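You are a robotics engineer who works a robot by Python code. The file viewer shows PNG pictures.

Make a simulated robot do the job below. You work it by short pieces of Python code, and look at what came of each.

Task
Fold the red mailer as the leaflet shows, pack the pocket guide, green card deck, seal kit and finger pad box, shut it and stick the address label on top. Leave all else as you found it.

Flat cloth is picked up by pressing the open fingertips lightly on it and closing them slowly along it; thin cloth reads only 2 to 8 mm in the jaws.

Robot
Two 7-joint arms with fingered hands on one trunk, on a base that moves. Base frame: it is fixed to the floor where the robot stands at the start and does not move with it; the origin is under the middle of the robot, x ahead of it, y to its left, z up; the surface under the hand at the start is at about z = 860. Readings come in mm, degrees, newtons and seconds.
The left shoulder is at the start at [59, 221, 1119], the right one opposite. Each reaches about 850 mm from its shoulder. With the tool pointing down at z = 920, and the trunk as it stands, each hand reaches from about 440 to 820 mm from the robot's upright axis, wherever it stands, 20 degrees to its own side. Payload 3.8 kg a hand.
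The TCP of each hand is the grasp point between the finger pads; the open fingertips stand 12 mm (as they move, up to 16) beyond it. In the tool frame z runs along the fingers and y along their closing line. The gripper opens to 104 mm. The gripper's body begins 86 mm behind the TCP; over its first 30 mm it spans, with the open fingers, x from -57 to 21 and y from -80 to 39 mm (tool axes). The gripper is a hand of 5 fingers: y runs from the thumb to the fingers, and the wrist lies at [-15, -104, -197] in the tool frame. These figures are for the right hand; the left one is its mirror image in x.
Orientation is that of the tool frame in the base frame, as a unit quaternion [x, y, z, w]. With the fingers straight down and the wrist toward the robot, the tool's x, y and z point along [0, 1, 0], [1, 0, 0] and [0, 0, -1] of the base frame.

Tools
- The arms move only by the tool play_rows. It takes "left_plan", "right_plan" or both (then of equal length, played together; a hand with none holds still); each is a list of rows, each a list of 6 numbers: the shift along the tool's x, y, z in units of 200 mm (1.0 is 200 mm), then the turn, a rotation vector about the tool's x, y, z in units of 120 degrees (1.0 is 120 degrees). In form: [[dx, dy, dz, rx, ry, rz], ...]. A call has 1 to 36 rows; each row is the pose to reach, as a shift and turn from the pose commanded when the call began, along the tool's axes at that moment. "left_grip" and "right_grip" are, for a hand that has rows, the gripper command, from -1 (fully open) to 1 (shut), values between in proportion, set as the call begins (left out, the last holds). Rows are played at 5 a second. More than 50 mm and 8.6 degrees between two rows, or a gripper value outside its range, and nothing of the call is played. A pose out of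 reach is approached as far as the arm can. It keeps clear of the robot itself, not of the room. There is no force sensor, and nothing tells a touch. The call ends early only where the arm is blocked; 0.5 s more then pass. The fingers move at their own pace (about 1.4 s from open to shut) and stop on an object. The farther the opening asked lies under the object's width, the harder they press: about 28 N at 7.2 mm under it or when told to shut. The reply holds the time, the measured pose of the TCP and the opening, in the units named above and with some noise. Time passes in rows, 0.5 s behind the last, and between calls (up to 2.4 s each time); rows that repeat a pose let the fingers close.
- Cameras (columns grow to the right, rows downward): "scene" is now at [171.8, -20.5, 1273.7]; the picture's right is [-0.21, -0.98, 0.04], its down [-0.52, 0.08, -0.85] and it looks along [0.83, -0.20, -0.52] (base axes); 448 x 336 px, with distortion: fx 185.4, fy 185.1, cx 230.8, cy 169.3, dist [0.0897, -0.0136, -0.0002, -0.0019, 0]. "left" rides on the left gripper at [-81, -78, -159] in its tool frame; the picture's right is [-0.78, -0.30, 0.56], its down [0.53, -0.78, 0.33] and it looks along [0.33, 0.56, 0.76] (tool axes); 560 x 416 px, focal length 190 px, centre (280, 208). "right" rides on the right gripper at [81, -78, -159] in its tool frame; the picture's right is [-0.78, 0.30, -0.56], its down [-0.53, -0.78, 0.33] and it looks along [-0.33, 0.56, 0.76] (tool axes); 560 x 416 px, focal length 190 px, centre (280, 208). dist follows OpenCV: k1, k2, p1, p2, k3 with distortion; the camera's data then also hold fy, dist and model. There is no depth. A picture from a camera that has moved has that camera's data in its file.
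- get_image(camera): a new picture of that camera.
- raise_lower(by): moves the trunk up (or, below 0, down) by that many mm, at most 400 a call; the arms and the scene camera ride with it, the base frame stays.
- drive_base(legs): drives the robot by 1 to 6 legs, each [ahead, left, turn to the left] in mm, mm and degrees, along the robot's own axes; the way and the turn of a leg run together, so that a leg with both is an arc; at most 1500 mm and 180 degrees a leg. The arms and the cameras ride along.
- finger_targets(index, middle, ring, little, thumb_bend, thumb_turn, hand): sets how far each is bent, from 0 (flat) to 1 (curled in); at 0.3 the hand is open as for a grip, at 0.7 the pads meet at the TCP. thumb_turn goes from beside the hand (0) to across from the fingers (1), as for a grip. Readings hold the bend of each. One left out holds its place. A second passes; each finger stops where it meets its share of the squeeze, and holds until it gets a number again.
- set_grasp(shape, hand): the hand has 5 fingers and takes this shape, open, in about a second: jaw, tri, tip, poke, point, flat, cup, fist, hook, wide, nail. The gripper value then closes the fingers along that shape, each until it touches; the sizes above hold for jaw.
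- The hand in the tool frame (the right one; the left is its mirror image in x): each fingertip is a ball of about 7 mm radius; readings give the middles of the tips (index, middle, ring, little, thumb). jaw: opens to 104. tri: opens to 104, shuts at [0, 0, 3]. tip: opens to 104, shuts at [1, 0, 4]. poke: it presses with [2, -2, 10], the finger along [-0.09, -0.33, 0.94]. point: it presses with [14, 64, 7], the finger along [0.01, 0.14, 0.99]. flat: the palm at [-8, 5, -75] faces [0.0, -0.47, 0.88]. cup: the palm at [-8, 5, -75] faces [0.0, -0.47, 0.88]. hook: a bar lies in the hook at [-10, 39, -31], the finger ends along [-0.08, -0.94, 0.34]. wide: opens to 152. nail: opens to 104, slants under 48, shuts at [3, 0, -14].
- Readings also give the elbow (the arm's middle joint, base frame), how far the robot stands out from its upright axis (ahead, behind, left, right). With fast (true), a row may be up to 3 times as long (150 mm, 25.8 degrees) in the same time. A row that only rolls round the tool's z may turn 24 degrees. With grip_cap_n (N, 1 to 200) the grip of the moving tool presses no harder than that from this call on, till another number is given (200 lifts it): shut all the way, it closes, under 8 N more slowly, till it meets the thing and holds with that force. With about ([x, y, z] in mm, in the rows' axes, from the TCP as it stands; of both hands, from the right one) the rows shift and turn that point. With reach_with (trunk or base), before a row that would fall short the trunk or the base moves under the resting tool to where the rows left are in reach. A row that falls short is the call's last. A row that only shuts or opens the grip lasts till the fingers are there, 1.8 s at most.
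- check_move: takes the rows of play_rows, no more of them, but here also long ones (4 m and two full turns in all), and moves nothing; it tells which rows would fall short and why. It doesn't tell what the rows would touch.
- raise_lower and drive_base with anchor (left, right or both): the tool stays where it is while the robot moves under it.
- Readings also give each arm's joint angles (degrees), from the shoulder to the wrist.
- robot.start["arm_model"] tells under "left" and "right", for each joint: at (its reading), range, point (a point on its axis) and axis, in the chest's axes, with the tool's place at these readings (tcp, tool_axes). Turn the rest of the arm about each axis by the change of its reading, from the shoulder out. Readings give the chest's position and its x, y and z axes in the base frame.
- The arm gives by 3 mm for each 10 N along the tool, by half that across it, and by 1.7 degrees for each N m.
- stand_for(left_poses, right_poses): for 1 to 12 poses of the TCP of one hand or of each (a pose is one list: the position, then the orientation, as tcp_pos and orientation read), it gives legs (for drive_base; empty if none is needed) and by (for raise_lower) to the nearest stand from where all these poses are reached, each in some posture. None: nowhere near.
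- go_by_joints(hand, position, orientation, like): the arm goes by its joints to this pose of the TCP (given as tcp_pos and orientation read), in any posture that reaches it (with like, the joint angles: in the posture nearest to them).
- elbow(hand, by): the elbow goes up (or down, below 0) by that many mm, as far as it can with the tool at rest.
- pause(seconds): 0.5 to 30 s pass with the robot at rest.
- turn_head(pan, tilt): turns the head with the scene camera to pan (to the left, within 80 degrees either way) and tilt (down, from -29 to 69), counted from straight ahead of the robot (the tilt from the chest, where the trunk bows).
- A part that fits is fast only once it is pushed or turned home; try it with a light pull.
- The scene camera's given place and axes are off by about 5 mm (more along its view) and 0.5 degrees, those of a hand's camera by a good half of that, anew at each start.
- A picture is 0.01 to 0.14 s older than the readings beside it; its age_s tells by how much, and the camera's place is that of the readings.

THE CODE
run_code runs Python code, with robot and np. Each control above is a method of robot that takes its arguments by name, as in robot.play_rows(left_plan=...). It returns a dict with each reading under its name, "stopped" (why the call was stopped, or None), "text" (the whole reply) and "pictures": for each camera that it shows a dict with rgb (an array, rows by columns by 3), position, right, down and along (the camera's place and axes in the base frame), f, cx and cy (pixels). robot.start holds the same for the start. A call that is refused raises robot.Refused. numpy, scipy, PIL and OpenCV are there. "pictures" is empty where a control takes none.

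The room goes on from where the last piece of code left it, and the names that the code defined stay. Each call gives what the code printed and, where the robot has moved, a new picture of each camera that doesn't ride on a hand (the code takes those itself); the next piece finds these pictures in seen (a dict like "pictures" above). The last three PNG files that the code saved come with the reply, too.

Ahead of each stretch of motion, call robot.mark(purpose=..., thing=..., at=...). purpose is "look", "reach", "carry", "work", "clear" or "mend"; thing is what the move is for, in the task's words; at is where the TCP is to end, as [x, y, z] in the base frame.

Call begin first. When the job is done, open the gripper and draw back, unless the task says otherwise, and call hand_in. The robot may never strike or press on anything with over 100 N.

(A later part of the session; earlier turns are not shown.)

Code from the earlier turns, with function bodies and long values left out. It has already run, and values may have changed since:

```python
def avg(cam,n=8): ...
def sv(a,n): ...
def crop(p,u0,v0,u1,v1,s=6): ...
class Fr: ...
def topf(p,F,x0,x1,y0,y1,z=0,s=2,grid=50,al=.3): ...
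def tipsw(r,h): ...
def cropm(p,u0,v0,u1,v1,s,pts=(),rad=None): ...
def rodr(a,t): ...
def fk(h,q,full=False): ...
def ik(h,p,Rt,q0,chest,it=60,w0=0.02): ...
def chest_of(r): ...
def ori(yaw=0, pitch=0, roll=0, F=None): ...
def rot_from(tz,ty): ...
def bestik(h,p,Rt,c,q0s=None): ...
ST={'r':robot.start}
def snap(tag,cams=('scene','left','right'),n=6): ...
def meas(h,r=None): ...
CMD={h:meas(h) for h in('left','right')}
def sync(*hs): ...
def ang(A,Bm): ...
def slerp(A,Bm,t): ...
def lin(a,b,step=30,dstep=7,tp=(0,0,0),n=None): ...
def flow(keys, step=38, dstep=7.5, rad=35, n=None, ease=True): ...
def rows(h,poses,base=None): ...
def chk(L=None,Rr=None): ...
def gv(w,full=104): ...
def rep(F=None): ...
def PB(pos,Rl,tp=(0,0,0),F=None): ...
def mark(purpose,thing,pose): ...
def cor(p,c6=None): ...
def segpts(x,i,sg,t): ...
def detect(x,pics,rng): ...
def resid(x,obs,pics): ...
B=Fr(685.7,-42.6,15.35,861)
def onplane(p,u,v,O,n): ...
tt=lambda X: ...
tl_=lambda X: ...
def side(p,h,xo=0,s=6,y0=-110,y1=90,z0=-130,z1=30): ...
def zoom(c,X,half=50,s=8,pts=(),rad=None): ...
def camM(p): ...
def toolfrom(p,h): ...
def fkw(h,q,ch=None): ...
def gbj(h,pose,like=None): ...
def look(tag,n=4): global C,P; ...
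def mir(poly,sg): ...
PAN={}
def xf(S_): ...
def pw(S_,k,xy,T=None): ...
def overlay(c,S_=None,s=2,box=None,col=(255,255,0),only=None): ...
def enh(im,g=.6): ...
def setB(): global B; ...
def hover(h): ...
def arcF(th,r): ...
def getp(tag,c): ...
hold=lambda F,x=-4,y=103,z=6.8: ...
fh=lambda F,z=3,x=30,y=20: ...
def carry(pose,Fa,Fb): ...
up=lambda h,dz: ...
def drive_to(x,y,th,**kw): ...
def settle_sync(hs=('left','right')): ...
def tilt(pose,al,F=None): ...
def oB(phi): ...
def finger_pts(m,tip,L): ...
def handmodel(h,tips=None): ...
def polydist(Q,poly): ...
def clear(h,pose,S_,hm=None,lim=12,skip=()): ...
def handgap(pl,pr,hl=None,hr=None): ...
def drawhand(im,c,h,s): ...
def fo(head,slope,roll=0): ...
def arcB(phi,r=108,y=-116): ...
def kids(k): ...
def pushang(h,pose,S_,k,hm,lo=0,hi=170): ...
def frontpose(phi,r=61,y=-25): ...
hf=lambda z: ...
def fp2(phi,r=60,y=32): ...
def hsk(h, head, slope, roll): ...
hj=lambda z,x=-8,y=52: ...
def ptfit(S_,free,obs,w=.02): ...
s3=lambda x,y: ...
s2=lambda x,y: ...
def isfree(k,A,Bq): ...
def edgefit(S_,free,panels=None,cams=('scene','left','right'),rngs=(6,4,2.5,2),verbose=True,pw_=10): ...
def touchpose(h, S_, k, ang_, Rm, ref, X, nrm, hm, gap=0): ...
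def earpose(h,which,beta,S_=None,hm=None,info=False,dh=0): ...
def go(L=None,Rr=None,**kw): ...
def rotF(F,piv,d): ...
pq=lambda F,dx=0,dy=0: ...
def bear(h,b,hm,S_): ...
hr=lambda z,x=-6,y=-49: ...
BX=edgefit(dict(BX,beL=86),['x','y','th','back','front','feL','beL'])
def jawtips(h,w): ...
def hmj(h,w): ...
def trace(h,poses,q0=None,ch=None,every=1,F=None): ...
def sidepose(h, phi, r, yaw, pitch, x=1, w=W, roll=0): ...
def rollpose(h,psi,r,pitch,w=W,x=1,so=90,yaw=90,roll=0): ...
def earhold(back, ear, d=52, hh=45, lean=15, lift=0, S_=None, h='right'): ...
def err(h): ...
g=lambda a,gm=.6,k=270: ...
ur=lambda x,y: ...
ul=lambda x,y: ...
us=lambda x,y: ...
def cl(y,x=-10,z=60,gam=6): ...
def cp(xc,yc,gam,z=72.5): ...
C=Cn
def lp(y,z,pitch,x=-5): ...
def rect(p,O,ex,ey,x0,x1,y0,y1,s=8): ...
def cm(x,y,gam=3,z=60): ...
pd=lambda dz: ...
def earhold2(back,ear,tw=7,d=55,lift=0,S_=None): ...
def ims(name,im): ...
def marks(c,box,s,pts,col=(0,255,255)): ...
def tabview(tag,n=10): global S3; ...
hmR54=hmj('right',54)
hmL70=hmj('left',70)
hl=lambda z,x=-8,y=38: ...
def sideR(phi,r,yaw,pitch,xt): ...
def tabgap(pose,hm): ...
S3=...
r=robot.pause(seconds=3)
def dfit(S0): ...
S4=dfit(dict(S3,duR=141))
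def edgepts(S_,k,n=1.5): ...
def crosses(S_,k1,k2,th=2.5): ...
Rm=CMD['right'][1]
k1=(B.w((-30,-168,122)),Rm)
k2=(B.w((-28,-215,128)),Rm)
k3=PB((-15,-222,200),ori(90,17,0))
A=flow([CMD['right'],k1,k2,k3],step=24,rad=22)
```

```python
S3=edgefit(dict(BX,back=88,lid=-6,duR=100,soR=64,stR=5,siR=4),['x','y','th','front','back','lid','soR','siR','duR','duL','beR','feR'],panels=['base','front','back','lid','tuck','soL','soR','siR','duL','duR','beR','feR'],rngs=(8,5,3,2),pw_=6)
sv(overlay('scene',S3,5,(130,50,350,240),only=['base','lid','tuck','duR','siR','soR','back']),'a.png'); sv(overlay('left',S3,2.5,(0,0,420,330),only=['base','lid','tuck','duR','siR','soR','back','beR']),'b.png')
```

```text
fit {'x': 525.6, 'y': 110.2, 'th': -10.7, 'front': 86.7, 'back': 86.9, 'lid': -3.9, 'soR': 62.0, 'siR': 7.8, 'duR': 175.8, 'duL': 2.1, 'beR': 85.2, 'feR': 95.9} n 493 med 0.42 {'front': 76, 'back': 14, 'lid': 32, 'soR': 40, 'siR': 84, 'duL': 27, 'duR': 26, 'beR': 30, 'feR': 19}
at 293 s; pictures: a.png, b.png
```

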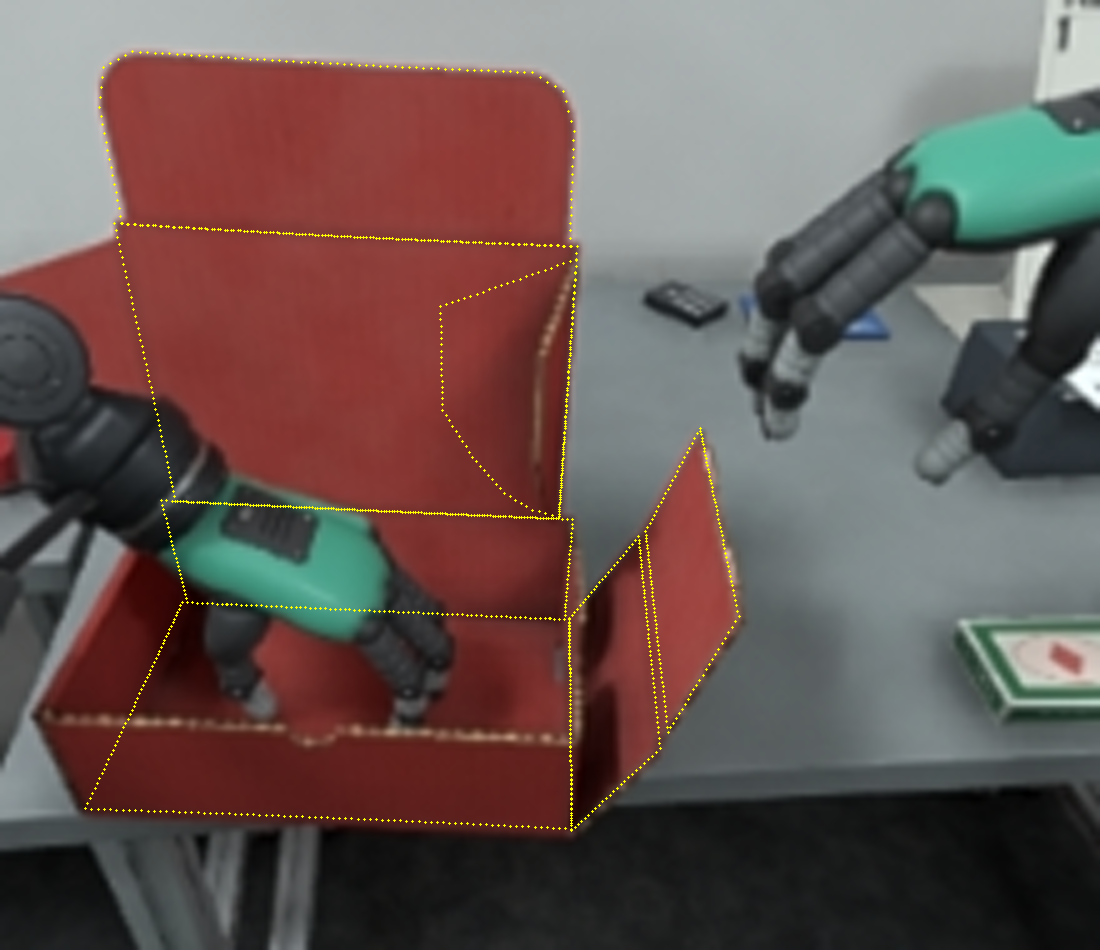

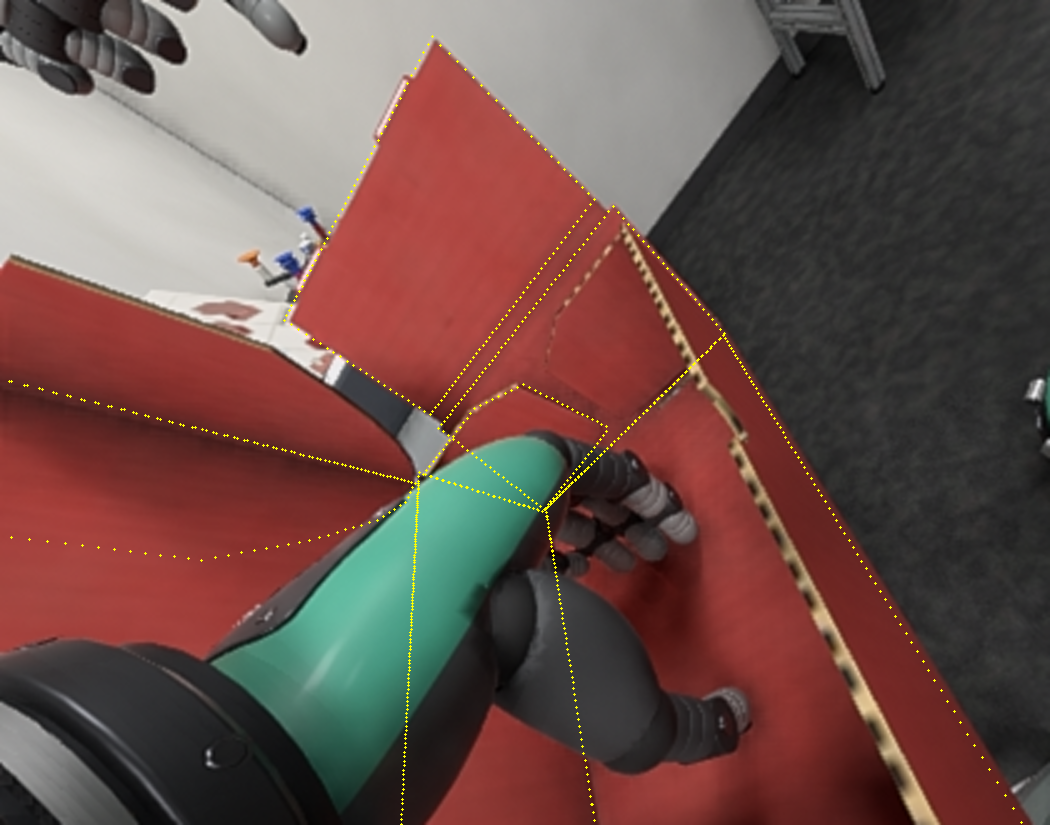

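```python
BX.update({k:S3[k] for k in('x','y','th','back','lid','soR','siR','duL')}); BX.update(front=88,duR=103,stR=5,feR=88,beR=88); setB()
print(B.l(CMD['left'][0]))
tl=jawtips('right',54)[3]
def dustpose(a,rho=47,s=104,yaw=90,pitch=8,S_=None,hm=hmR54,ref=tl,roll=0):
    S_=dict(S_ or BX,duR=a); Rm=B.R@ori(yaw,pitch,roll)
    X=pw(S_,'duR',np.array([151.5+s,-109.5-rho])); n=xf(S_)['duR'][0][:,2]
    Xs,r,nm=hm; T=xf(S_)['duR']; p=X-Rm@ref
    for d in np.arange(22,-10,-.5):
        Q=(p+n*d+Xs@Rm.T-T[1])@T[0]; dd=polydist(Q,PAN['duR'][3])-r-.5; i=np.argmin(dd)
        if dd[i]<0: return (p+n*d,Rm),(nm[i],Q[i].round().tolist())
    return (p,Rm),None
DP=[]
for a,yaw,rho in[(103,90,46),(85,88,47),(65,84,48),(45,80,48),(25,76,48),(8,74,48),(-8,72,48),(-20,72,48)]:
    ps,inf=dustpose(a,rho,yaw=yaw); DP.append(ps)
    print(a,B.l(ps[0]).round(),inf,clear('right',ps,dict(BX,duR=a),hmR54,20,skip=('duR',)))
Rm=B.R@ori(90,8,0)
k1=(B.w((-38,-160,182)),Rm); k2=(B.w((-40,-100,172)),Rm); k3=(DP[0][0]+B.d([0,12,0]),Rm)
A=flow([CMD['right'],k1,k2,k3],step=30,rad=16)
for p in A: print(B.l(p[0]).round(),clear('right',p,BX,hmR54,14),handgap(hl(14,-10,41),p,hmL70,hmR54))
chk(None,A+DP)
```

```text
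[-14.6  10.5   7.5]
103 [   8. -124.  165.] ('ring3', [238.0, -169.0, 7.0]) {'siR': ('thumb3', 15)}
85 [   2. -137.  166.] ('little3', [256.0, -156.0, 7.0]) {'siR': ('thumb3', 6)}
65 [   1. -151.  165.] ('little3', [256.0, -158.0, 7.0]) {'siR': ('thumb3', 5)}
45 [   7. -162.  165.] ('little3', [256.0, -158.0, 7.0]) {'siR': ('thumb3', 12)}
25 [  18. -171.  163.] ('little3', [256.0, -158.0, 7.0]) {'siR': ('thumb3', 18)}
8 [  30. -175.  162.] ('little3', [256.0, -158.0, 7.0]) {}
-8 [  41. -175.  160.] ('little2', [268.0, -154.0, 8.0]) {}
-20 [  51. -175.  159.] ('little2', [268.0, -154.0, 8.0]) {'lid': ('middle1', 19)}
[ -20. -212.  197.] {} ('middle1', 'middle2', 200)
[ -27. -192.  191.] {} ('middle1', 'middle2', 179)
[ -35. -168.  184.] {} ('middle1', 'middle2', 154)
[ -39. -143.  179.] {} ('palm', 'middle2', 130)
[ -39. -117.  175.] {} ('palm', 'middle2', 108)
[ -25. -104.  170.] {} ('palm', 'middle3', 94)
[  -3. -109.  167.] {'duR': ('little3', 12)} ('palm', 'middle2', 95)
[   8. -112.  165.] {'duR': ('middle3', 12)} ('palm', 'middle2', 95)
CHECK every row is in reach
right fingertips at the last pose, as now bent (base frame): [[553.0, -38.0, 1021.0], [568.0, -46.0, 1021.0], [581.0, -54.0, 1025.0], [596.0, -62.0, 1037.0], [525.0, -101.0, 1012.0]]
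at 293 s; pictures: scene
```

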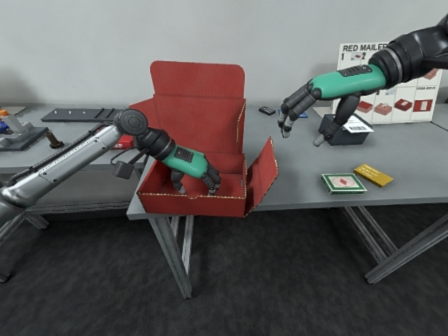

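```python
DP=[(p+[0,0,3],Rm_) for p,Rm_ in DP]; k3=(DP[0][0]+B.d([-2,10,0]),Rm)
A=flow([CMD['right'],k1,k2,k3],step=28,rad=16)
Lp=[hl(16,-14,11),hl(22,-13,16),hl(23,-11,29),hl(21,-10,39),hl(15,-10,41),hl(10,-10,41),hl(7,-10,41)]
A2=flow([k3]+DP[:7],step=16,rad=8)
print(len(A),len(A2))
mark('mend','red mailer: right dust flap',A2[-1])
go(Lp,A+A2)
look('r143',6)
S3=edgefit(dict(BX,lid=-9,duR=0),['x','y','th','front','back','lid','soR','siR','duL'],panels=['base','front','back','lid','tuck','soL','soR','siR','duL'],rngs=(8,5,3,2),pw_=6)
sv(overlay('scene',S3,5,(130,50,350,240),only=['base','lid','tuck','duR','siR','soR','back']),'a.png'); sv(overlay('left',S3,2.5,(0,0,420,330),only=['base','lid','tuck','duR','siR','soR','back','beR']),'b.png'); sv(overlay('right',S3,2.5,(100,60,560,416),only=['lid','duR','siR']),'c.png')
```

```text
8 7
left tcp [-9.6 41.1 14.8] err [0.4 0.1 7.8] ang 0.5 w 70.0 q [ 66  37 -50  92  90 -80 -56] el [-289.  309.  135.]
    tips [[-15.5, -1.3, 10.0], [1.4, -1.2, 13.3], [17.4, -0.2, 18.2], [32.2, -3.1, 32.5], [-9.0, 84.6, 10.4]] bend [0.43, 0.43, 0.43, 0.43, 0.43, 0.99]
right tcp [  39.2 -176.2  163.3] err [-1.9 -0.7  0.2] ang 0.2 w 54.1 q [ 72  45 -38  97  91 -81 -23] el [-206. -484.  175.]
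    tips [[44.2, -141.5, 164.1], [61.0, -147.1, 164.1], [75.2, -152.1, 168.8], [89.3, -157.2, 179.8], [28.4, -208.9, 155.3]] bend [0.49, 0.49, 0.49, 0.5, 0.49, 1.0]
t 296.0 stopped None chest [15.4, 103.3, 1124.5]
fit {'x': 525.3, 'y': 111.1, 'th': -10.7, 'front': 87.2, 'back': 91.3, 'lid': -14.7, 'soR': 62.9, 'siR': 4.5, 'duL': -1.5} n 317 med 0.25 {'front': 54, 'back': 21, 'lid': 7, 'soR': 17, 'siR': 63, 'duL': 32}
at 296 s; pictures: scene, a.png, b.png, c.png
```

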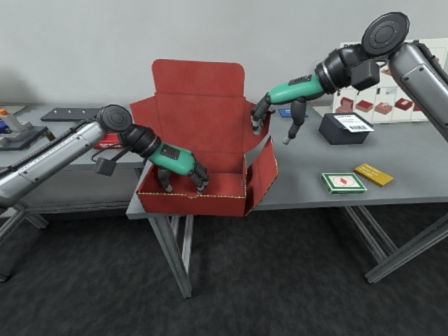

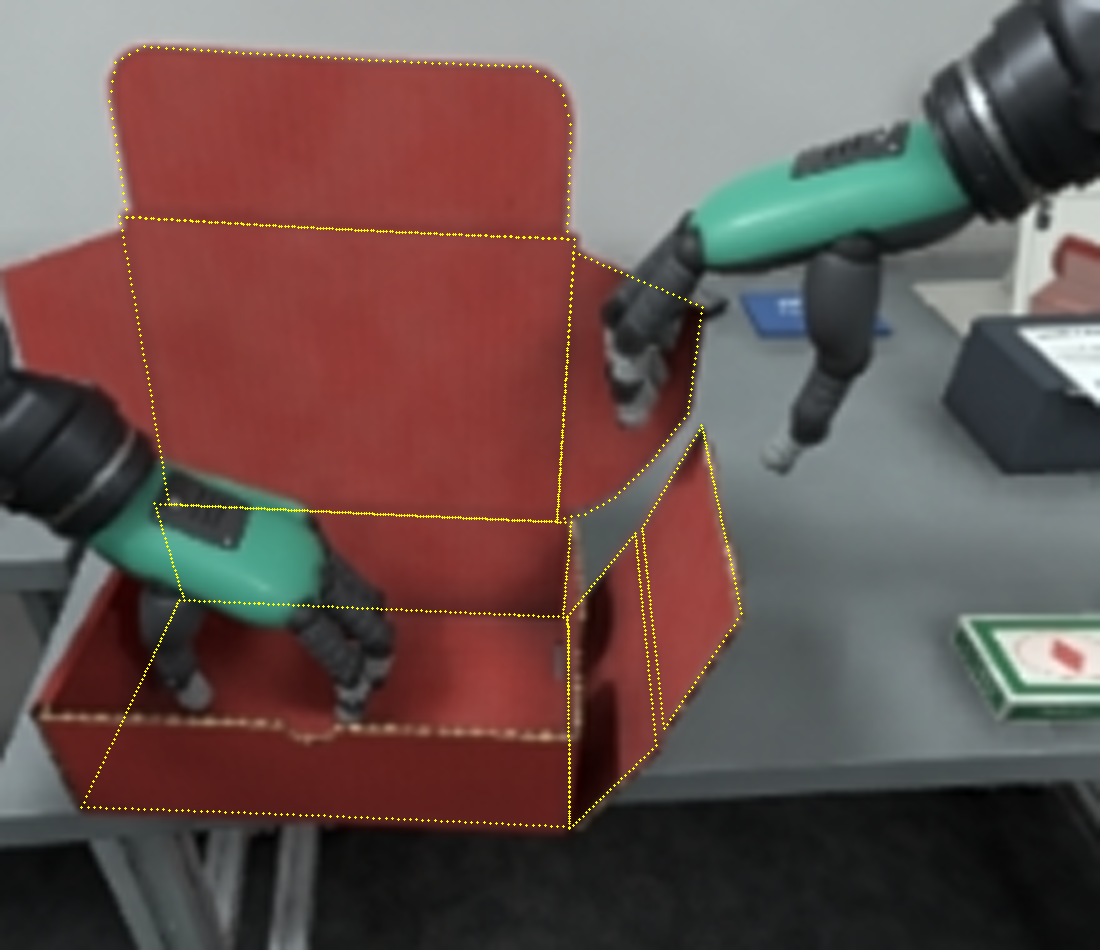

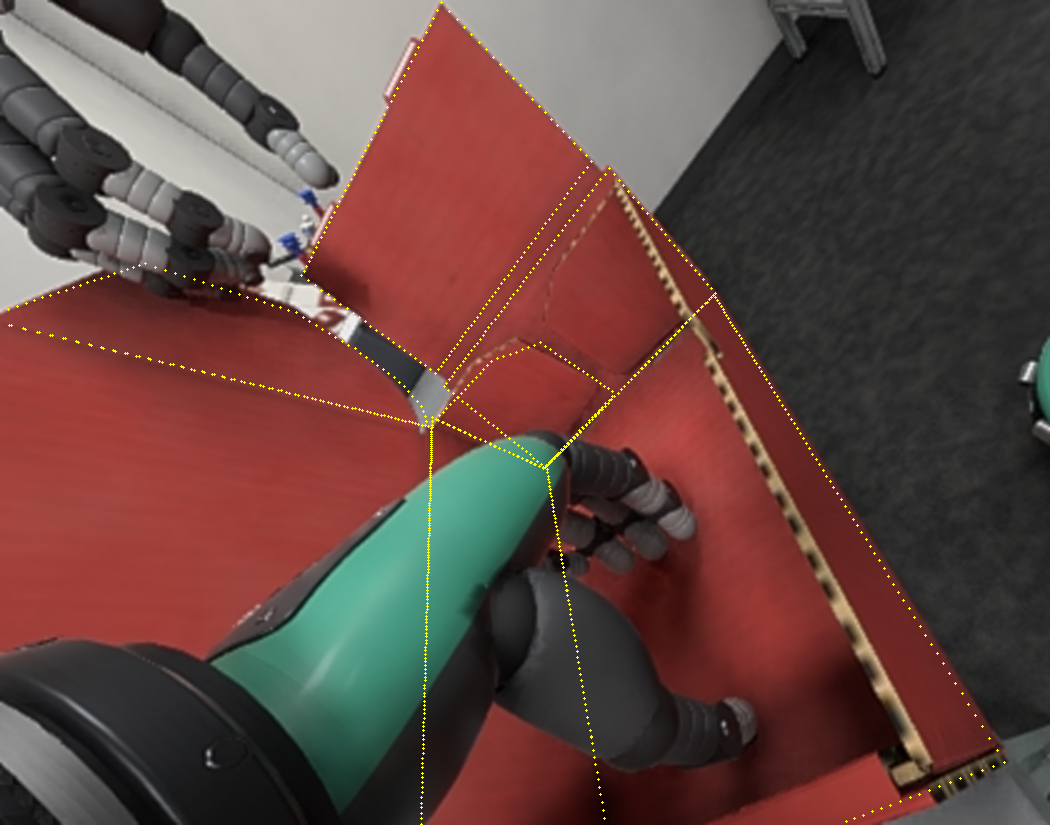

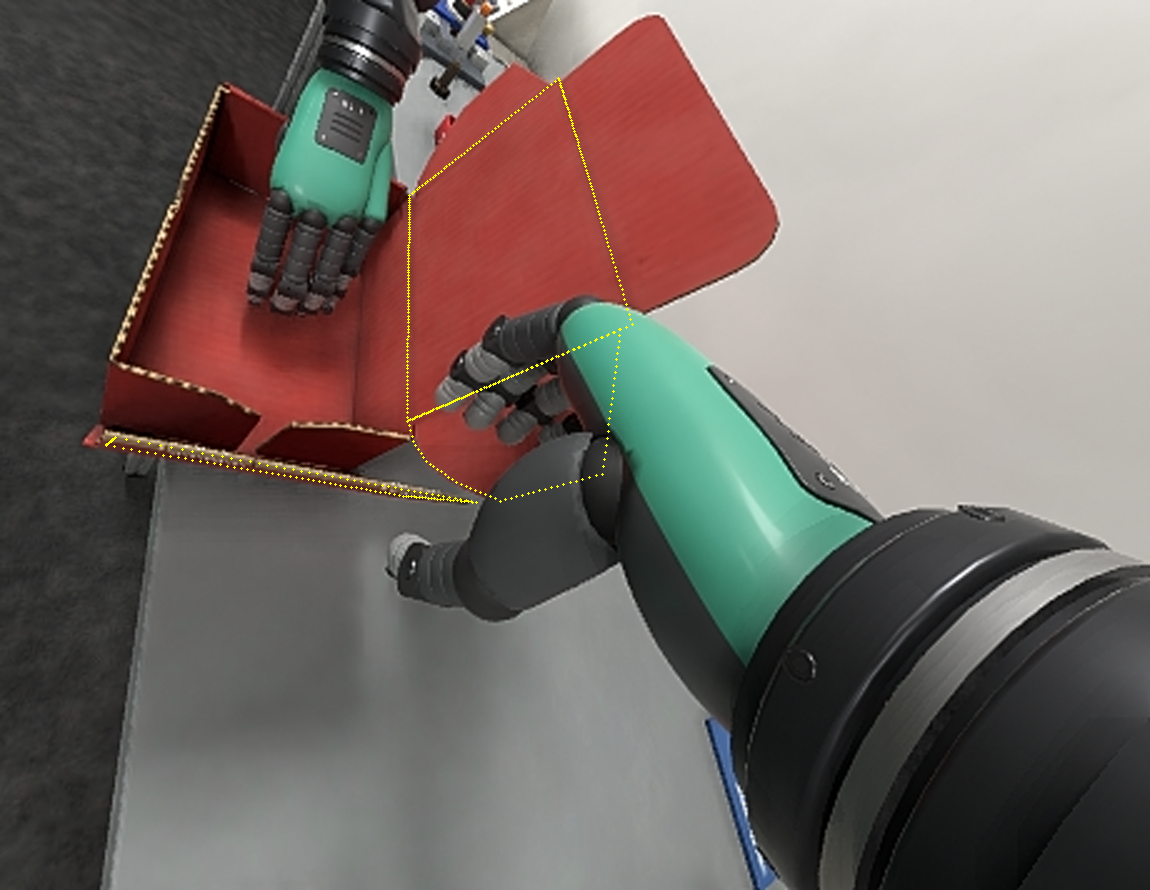

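```python
p0,R0_=CMD['right']
t1=(p0+B.d([16,1,-2]),R0_)
mark('mend','red mailer: right dust flap',t1)
go(None,lin(CMD['right'],t1,n=3))
look('r144',6)
S3=edgefit(dict(BX,back=86,lid=-11,duR=-8),['x','y','th','front','back','lid','soR','siR','duL','duR'],panels=['base','front','back','lid','tuck','soL','soR','siR','duL','duR','beR'],rngs=(8,5,3,2),pw_=5)
sv(overlay('scene',S3,5,(130,50,350,240),only=['base','lid','tuck','duR','siR','soR','back']),'a.png'); sv(overlay('left',S3,2.5,(0,0,420,330),only=['base','lid','tuck','duR','siR','soR','back','beR']),'b.png'); sv(overlay('right',S3,2.5,(100,60,560,416),only=['lid','duR','siR']),'c.png')
```

```text
left tcp [-9.8 41.2 15.1] err [0.2 0.2 8.1] ang 0.4 w 73.4 q [ 66  37 -50  92  90 -80 -56] el [-289.  309.  135.]
    tips [[-15.7, -1.1, 10.4], [1.2, -1.0, 13.6], [17.2, -0.1, 18.5], [32.0, -2.9, 32.8], [-8.6, 85.4, 11.3]] bend [0.43, 0.43, 0.43, 0.43, 0.41, 0.99]
right tcp [  54.2 -174.2  161.9] err [-2.9  0.2  0.8] ang 0.2 w 54.1 q [ 74  43 -38  93  90 -82 -25] el [-201. -472.  178.]
    tips [[59.2, -139.6, 162.7], [76.0, -145.2, 162.7], [90.2, -150.2, 167.4], [106.3, -155.8, 179.3], [43.4, -207.0, 153.9]] bend [0.49, 0.49, 0.49, 0.49, 0.49, 1.0]
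t 297.1 stopped None chest [15.3, 103.5, 1124.5]
fit {'x': 525.3, 'y': 111.5, 'th': -10.8, 'front': 84.8, 'back': 89.9, 'lid': -14.8, 'soR': 63.5, 'siR': 3.1, 'duL': -0.8, 'duR': -13.6} n 426 med 0.30 {'front': 84, 'back': 17, 'lid': 9, 'soR': 16, 'siR': 84, 'duL': 33, 'duR': 30}
at 297 s; pictures: scene, a.png, b.png, c.png
```

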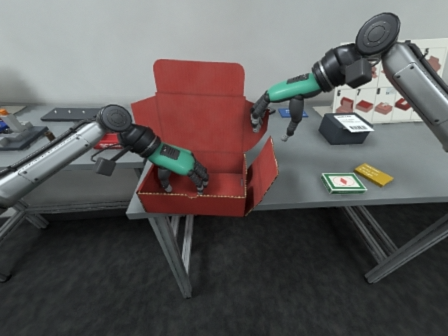

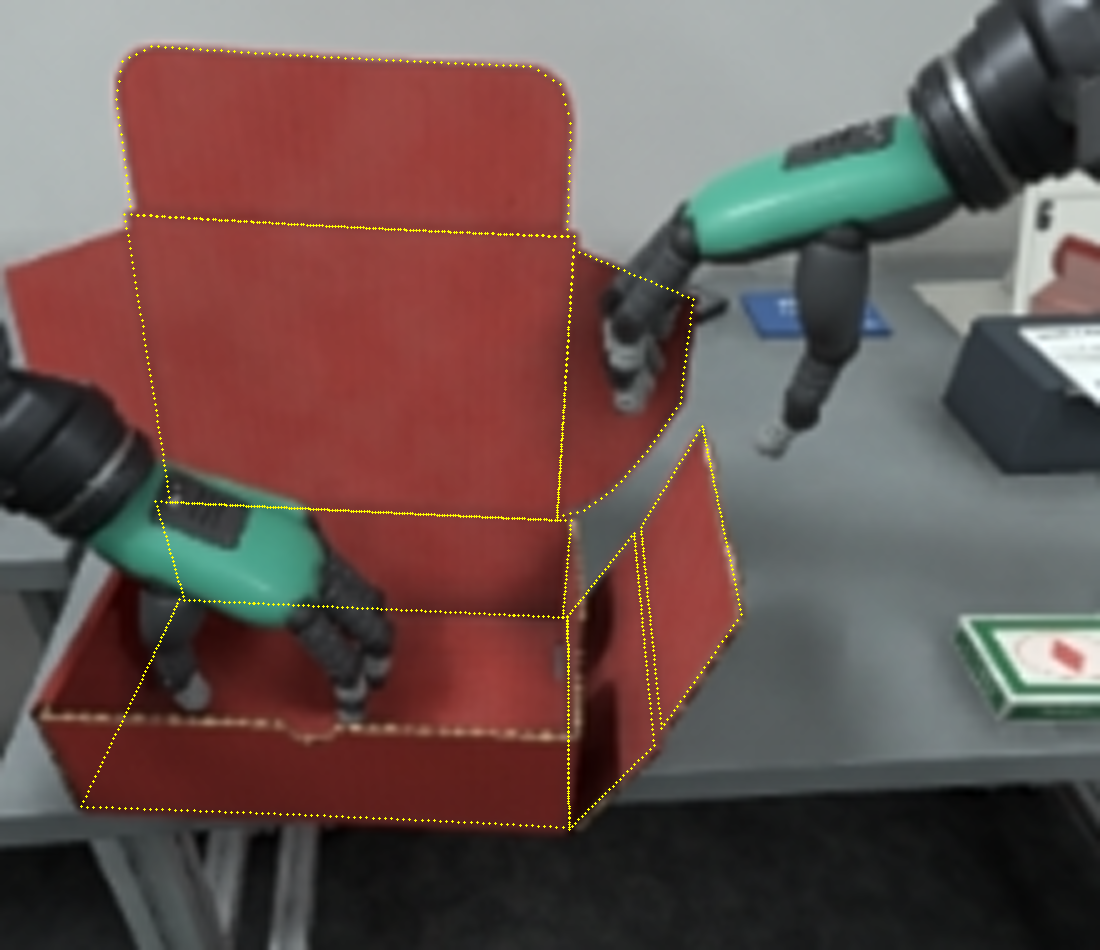

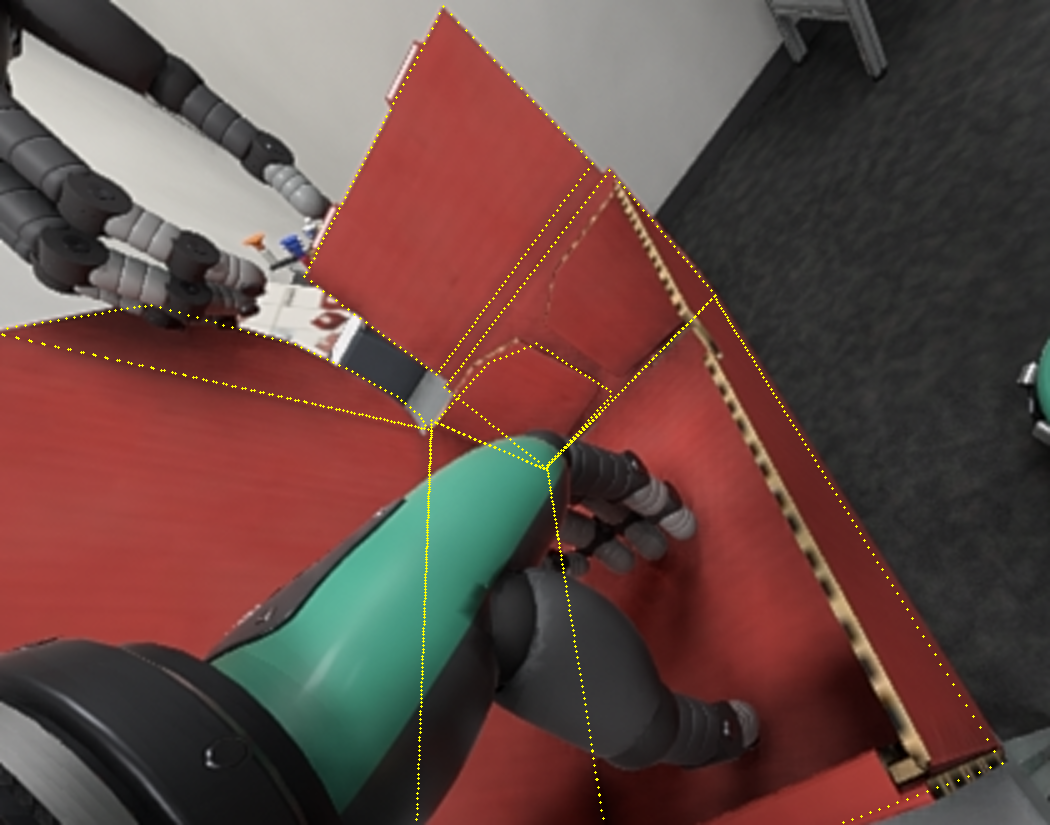

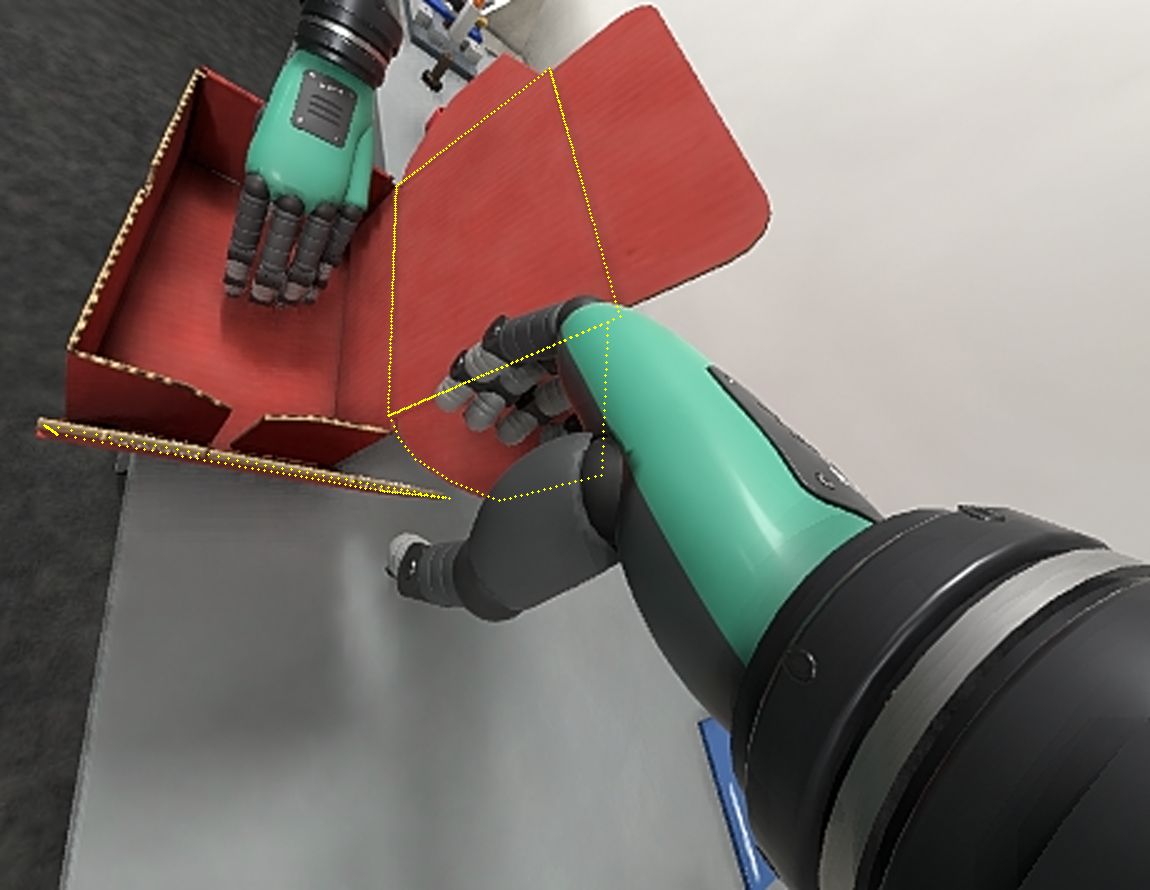

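```python
p0,R0_=CMD['right']
t1=(p0+B.d([16,4,-2]),R0_)
mark('mend','red mailer: right dust flap',t1)
go(None,lin(CMD['right'],t1,n=3))
look('r145',6)
S3=edgefit(dict(BX,back=87,lid=-13,duR=-25),['x','y','th','front','back','lid','soR','siR','duL','duR'],panels=['base','front','back','lid','tuck','soL','soR','siR','duL','duR','beR'],rngs=(8,5,3,2),pw_=5)
sv(overlay('scene',S3,5,(130,50,350,240),only=['base','lid','tuck','duR','siR','soR','back']),'a.png'); sv(overlay('left',S3,2.5,(0,0,420,330),only=['base','lid','tuck','duR','siR','soR','back','beR']),'b.png')
```

```text
left tcp [-9.8 41.3 14.4] err [0.2 0.3 7.4] ang 0.3 w 68.2 q [ 66  37 -50  92  91 -80 -56] el [-291.  305.  134.]
    tips [[-15.7, -1.9, 10.9], [1.2, -0.9, 13.1], [17.2, 0.1, 18.0], [32.1, -2.7, 32.2], [-9.8, 85.6, 12.1]] bend [0.43, 0.43, 0.43, 0.43, 0.44, 0.99]
right tcp [  71.6 -171.   160.9] err [-1.5 -0.6  1.8] ang 0.2 w 54.1 q [ 75  40 -39  88  89 -82 -27] el [-191. -461.  180.]
    tips [[76.6, -136.3, 161.7], [93.4, -141.9, 161.7], [107.6, -146.9, 166.4], [122.0, -151.4, 178.6], [60.8, -203.8, 152.9]] bend [0.49, 0.49, 0.49, 0.5, 0.49, 1.0]
t 298.2 stopped None chest [15.5, 103.4, 1124.5]
fit {'x': 525.4, 'y': 111.1, 'th': -10.6, 'front': 85.4, 'back': 89.0, 'lid': -13.8, 'soR': 63.4, 'siR': 4.1, 'duL': -1.2, 'duR': -32.2} n 405 med 0.32 {'front': 81, 'back': 14, 'lid': 13, 'soR': 13, 'siR': 60, 'duL': 33, 'duR': 26}
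at 298 s; pictures: scene, a.png, b.png
```

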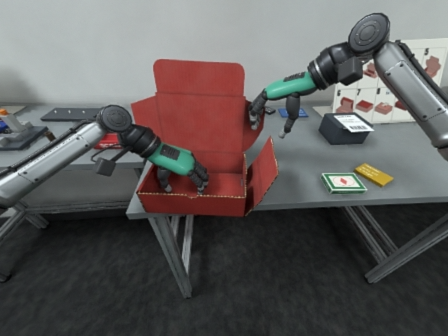

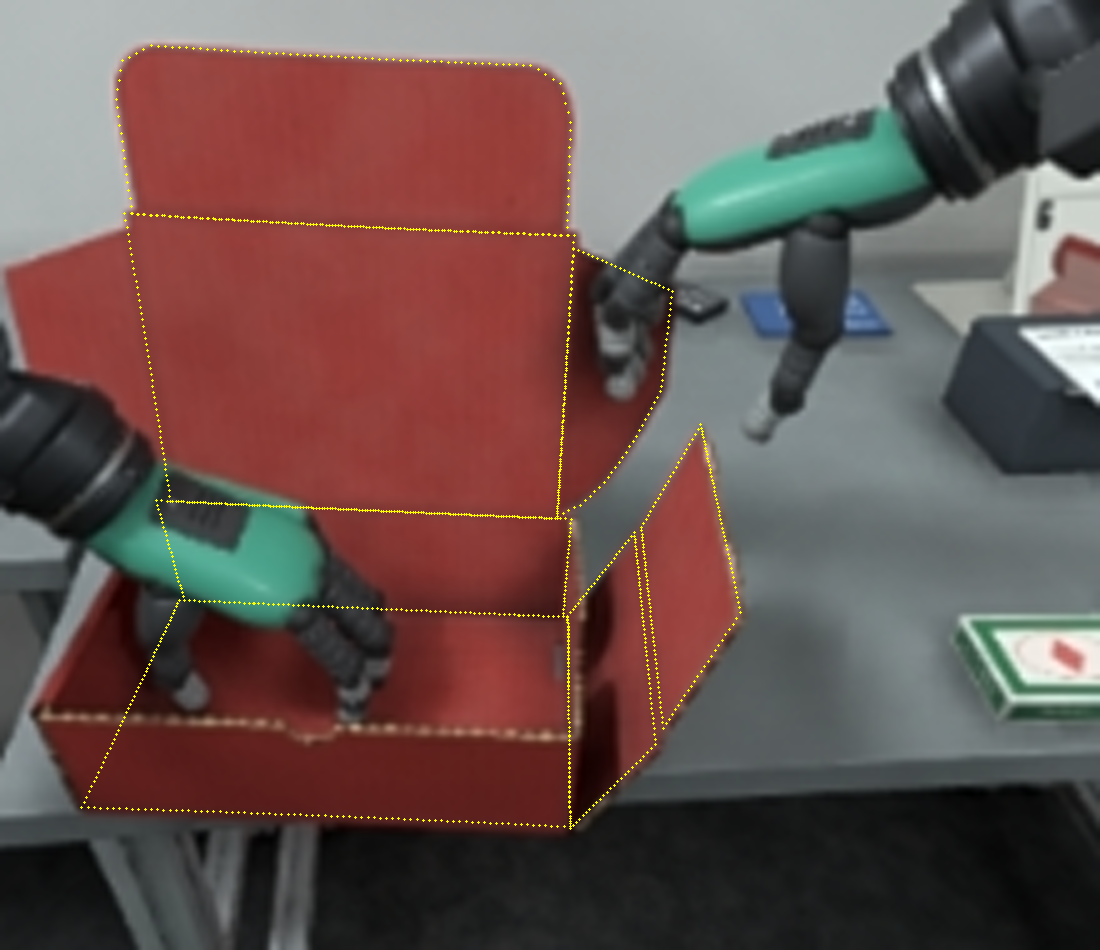

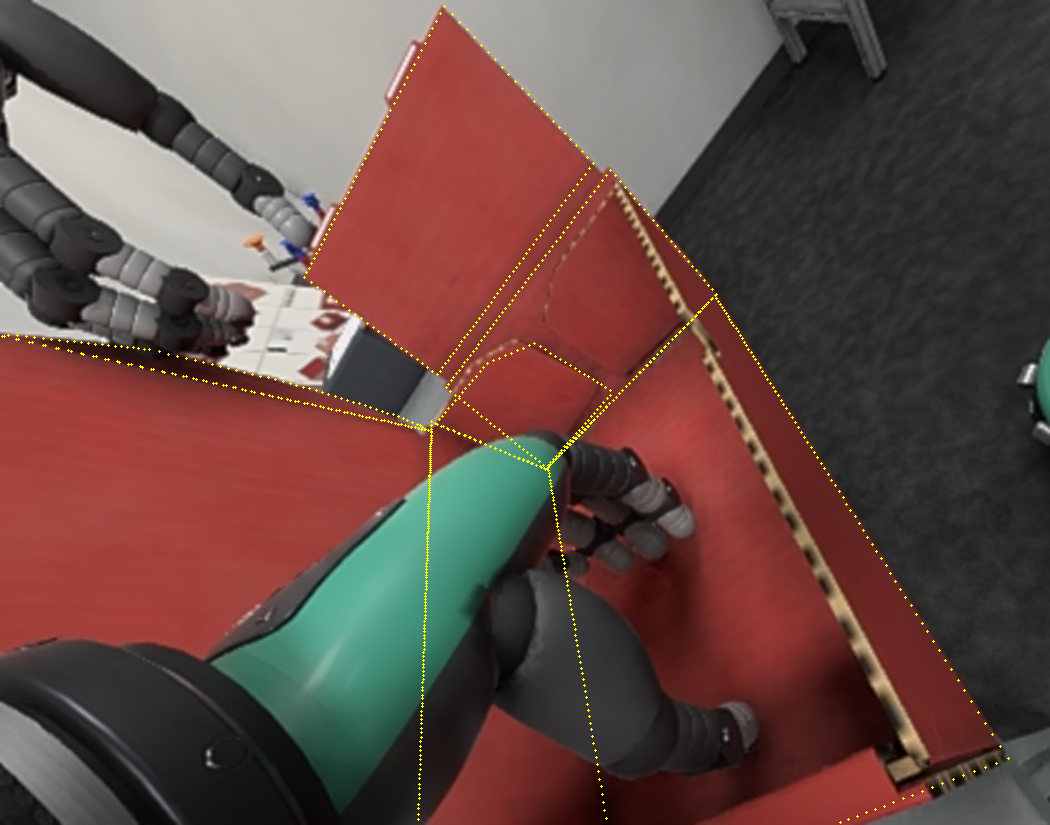

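```python
BX.update(x=525.4,y=111,th=-10.7,lid=-6,back=87,duR=0); setB()
KS=[sideR(*k)[0] for k in [(62,116,88,27,-14),(75,119,90,25,-14),(90,124,90,21,-14)]]
k1=(B.w((25,-205,172)),slerp(CMD['right'][1],KS[0][1],.25)); k2=(B.w((-8,-250,150)),slerp(CMD['right'][1],KS[0][1],.7))
A=flow([CMD['right'],k1,k2,KS[0]],step=28,rad=20)
print([(B.l(p[0]).round().tolist(),clear('right',p,dict(BX,duR=-30),hmR54,8)) for p in A])
mark('reach','red mailer: right side wall',KS[0])
go(None,A)
look('r146',6)
S3=edgefit(BX,['x','y','th','front','back','lid','soR','siR','duL','duR'],panels=['base','front','back','lid','tuck','soL','soR','siR','duL','duR','beR'],rngs=(8,5,3,2),pw_=5)
sv(overlay('scene',S3,5,(130,50,350,240),only=['base','lid','tuck','duR','siR','soR','back']),'a.png'); sv(overlay('left',S3,2.5,(0,0,420,330),only=['base','lid','tuck','duR','siR','soR','back','beR']),'b.png')
```

```text
[([64.0, -177.0, 161.0], {'duR': ('little2', 1)}), ([47.0, -189.0, 166.0], {}), ([28.0, -205.0, 169.0], {}), ([12.0, -223.0, 163.0], {}), ([-2.0, -241.0, 153.0], {}), ([-12.0, -247.0, 132.0], {}), ([-18.0, -242.0, 108.0], {}), ([-23.0, -238.0, 88.0], {}), ([-26.0, -236.0, 77.0], {})]
left tcp [-9.5 40.7 14.9] err [0.1 0.5 7.9] ang 0.3 w 72.1 q [ 66  37 -50  92  90 -80 -56] el [-290.  304.  134.]
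    tips [[-15.2, -1.0, 10.2], [1.5, -1.5, 13.4], [17.5, -0.5, 18.3], [32.3, -3.3, 32.6], [-8.6, 83.9, 11.5]] bend [0.43, 0.43, 0.43, 0.43, 0.42, 0.99]
right tcp [ -30.6 -235.3   78.6] err [-4.5  0.5  1.5] ang 0.3 w 54.1 q [ 35  58 -17 105 118 -72 -60] el [-316. -546.  123.]
    tips [[-35.5, -202.7, 90.5], [-17.8, -203.5, 90.5], [-2.8, -205.9, 94.9], [11.8, -209.1, 106.2], [-31.8, -265.3, 59.9]] bend [0.49, 0.49, 0.49, 0.49, 0.49, 1.0]
t 300.6 stopped None chest [15.2, 103.4, 1124.9]
fit {'x': 523.1, 'y': 111.4, 'th': -10.8, 'front': 88.5, 'back': 85.5, 'lid': -4.5, 'soR': 63.9, 'siR': 3.0, 'duL': 1.2, 'duR': -6.8} n 438 med 0.29 {'front': 68, 'back': 6, 'lid': 10, 'soR': 31, 'siR': 58, 'duL': 34, 'duR': 47}
at 301 s; pictures: scene, a.png, b.png
```

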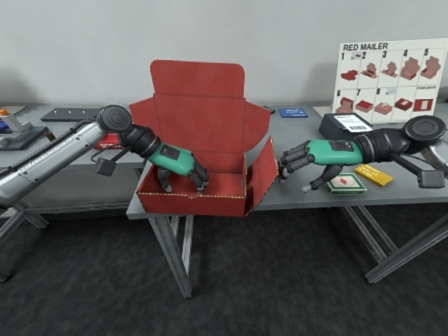

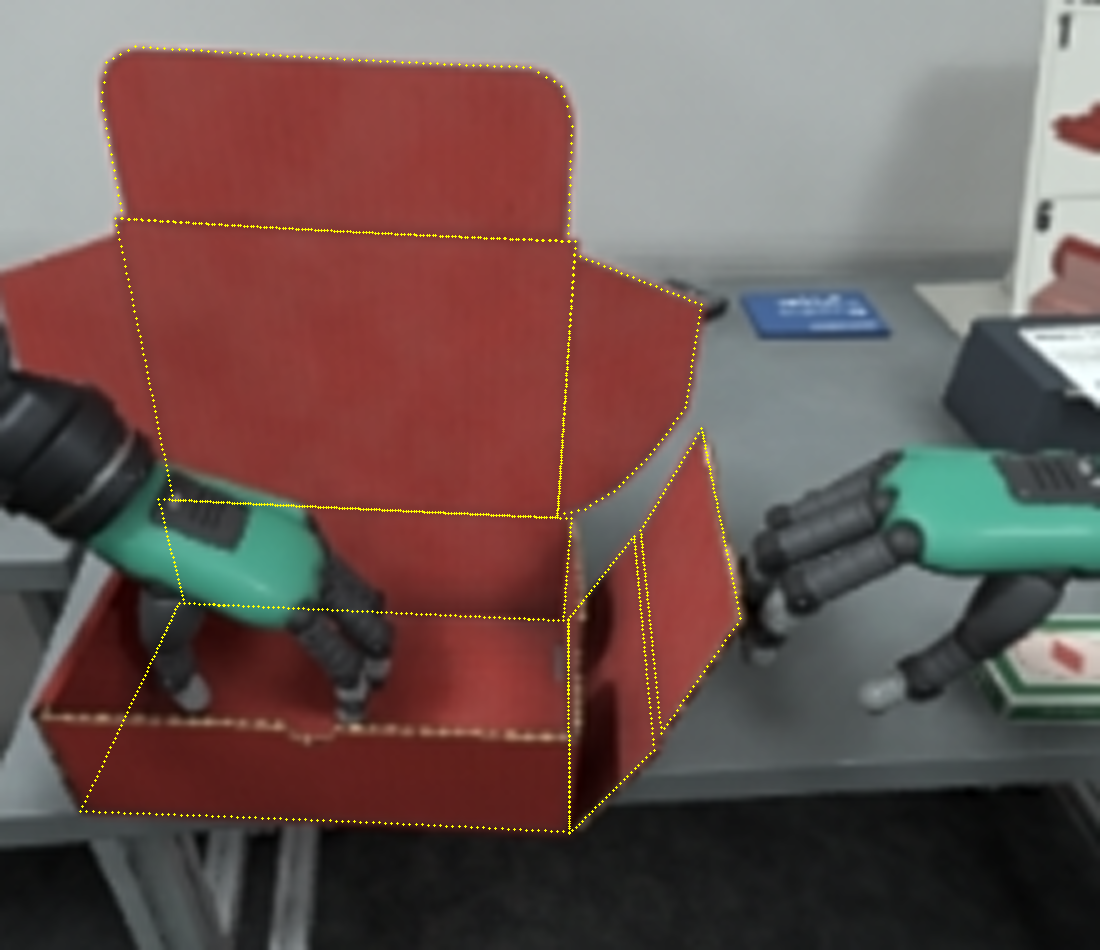

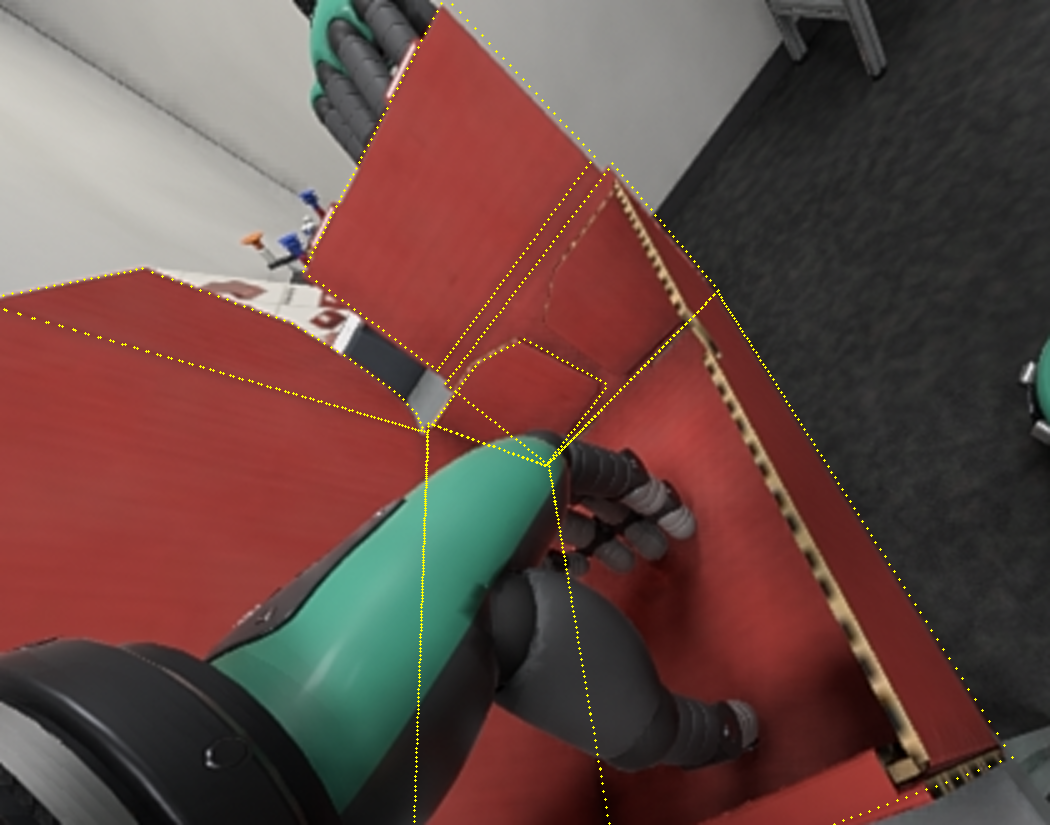

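```python
BX.update(x=524.3,y=111.3,th=-10.7,lid=-5,back=86,duR=-6); setB()
KS=[sideR(*k)[0] for k in [(75,119,90,25,-12),(90,124,90,21,-10)]]
RS=[rollpose('right',psi,r,pitch,54,x=-8)[0] for psi,r,pitch in[(20,44,21),(40,46,21),(60,47,21),(78,47,21)]]
A=flow([CMD['right']]+KS+RS,step=18,rad=10)
mark('work','red mailer: right side wall',A[-1])
go(None,A)
look('r147',6)
def rfit(S0,free=('x','y','th','front','back','soR','stR','siR')):
    return edgefit(S0,list(free),panels=['base','front','back','lid','tuck','soL','soR','stR','siR','duL','duR'],rngs=(8,5,3,2),pw_=5)
S3=rfit(dict(BX,soR=89,stR=40,siR=35,feR=90,beR=90))
def rview():
    sv(overlay('scene',S3,6,(130,100,330,240),only=['base','front','siR','stR','soR','back']),'a.png'); sv(overlay('left',S3,4,(100,30,380,260),only=['siR','stR','soR','beR','feR']),'b.png'); sv(crop(C['right'],150,100,450,350,3),'c.png')
rview()
```

```text
left tcp [-8.4 40.6 14.7] err [0.1 0.5 7.7] ang 0.4 w 71.0 q [ 66  37 -50  92  90 -80 -56] el [-292.  304.  133.]
    tips [[-14.1, -1.1, 9.9], [2.5, -1.6, 13.1], [18.6, -0.7, 18.0], [33.4, -3.5, 32.3], [-7.4, 83.8, 11.3]] bend [0.43, 0.43, 0.43, 0.43, 0.42, 0.99]
right tcp [ -20.7 -105.9   95.4] err [-1.7 -0.9  1.5] ang 0.2 w 55.6 q [ 55  42 -36 104 100 -71 -42] el [-230. -475.  113.]
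    tips [[-27.1, -71.7, 104.6], [-10.4, -71.7, 103.9], [6.2, -74.0, 108.3], [21.0, -75.6, 119.8], [-20.9, -137.7, 79.9]] bend [0.48, 0.49, 0.49, 0.49, 0.49, 1.0]
t 303.2 stopped None chest [15.3, 104.6, 1125.1]
fit {'x': 524.1, 'y': 111.3, 'th': -10.7, 'front': 86.8, 'back': 86.1, 'soR': 89.7, 'stR': 5.5, 'siR': 73.8} n 411 med 0.31 {'front': 74, 'back': 14, 'soR': 59, 'stR': 20, 'siR': 30}
at 303 s; pictures: scene, a.png, b.png, c.png
```

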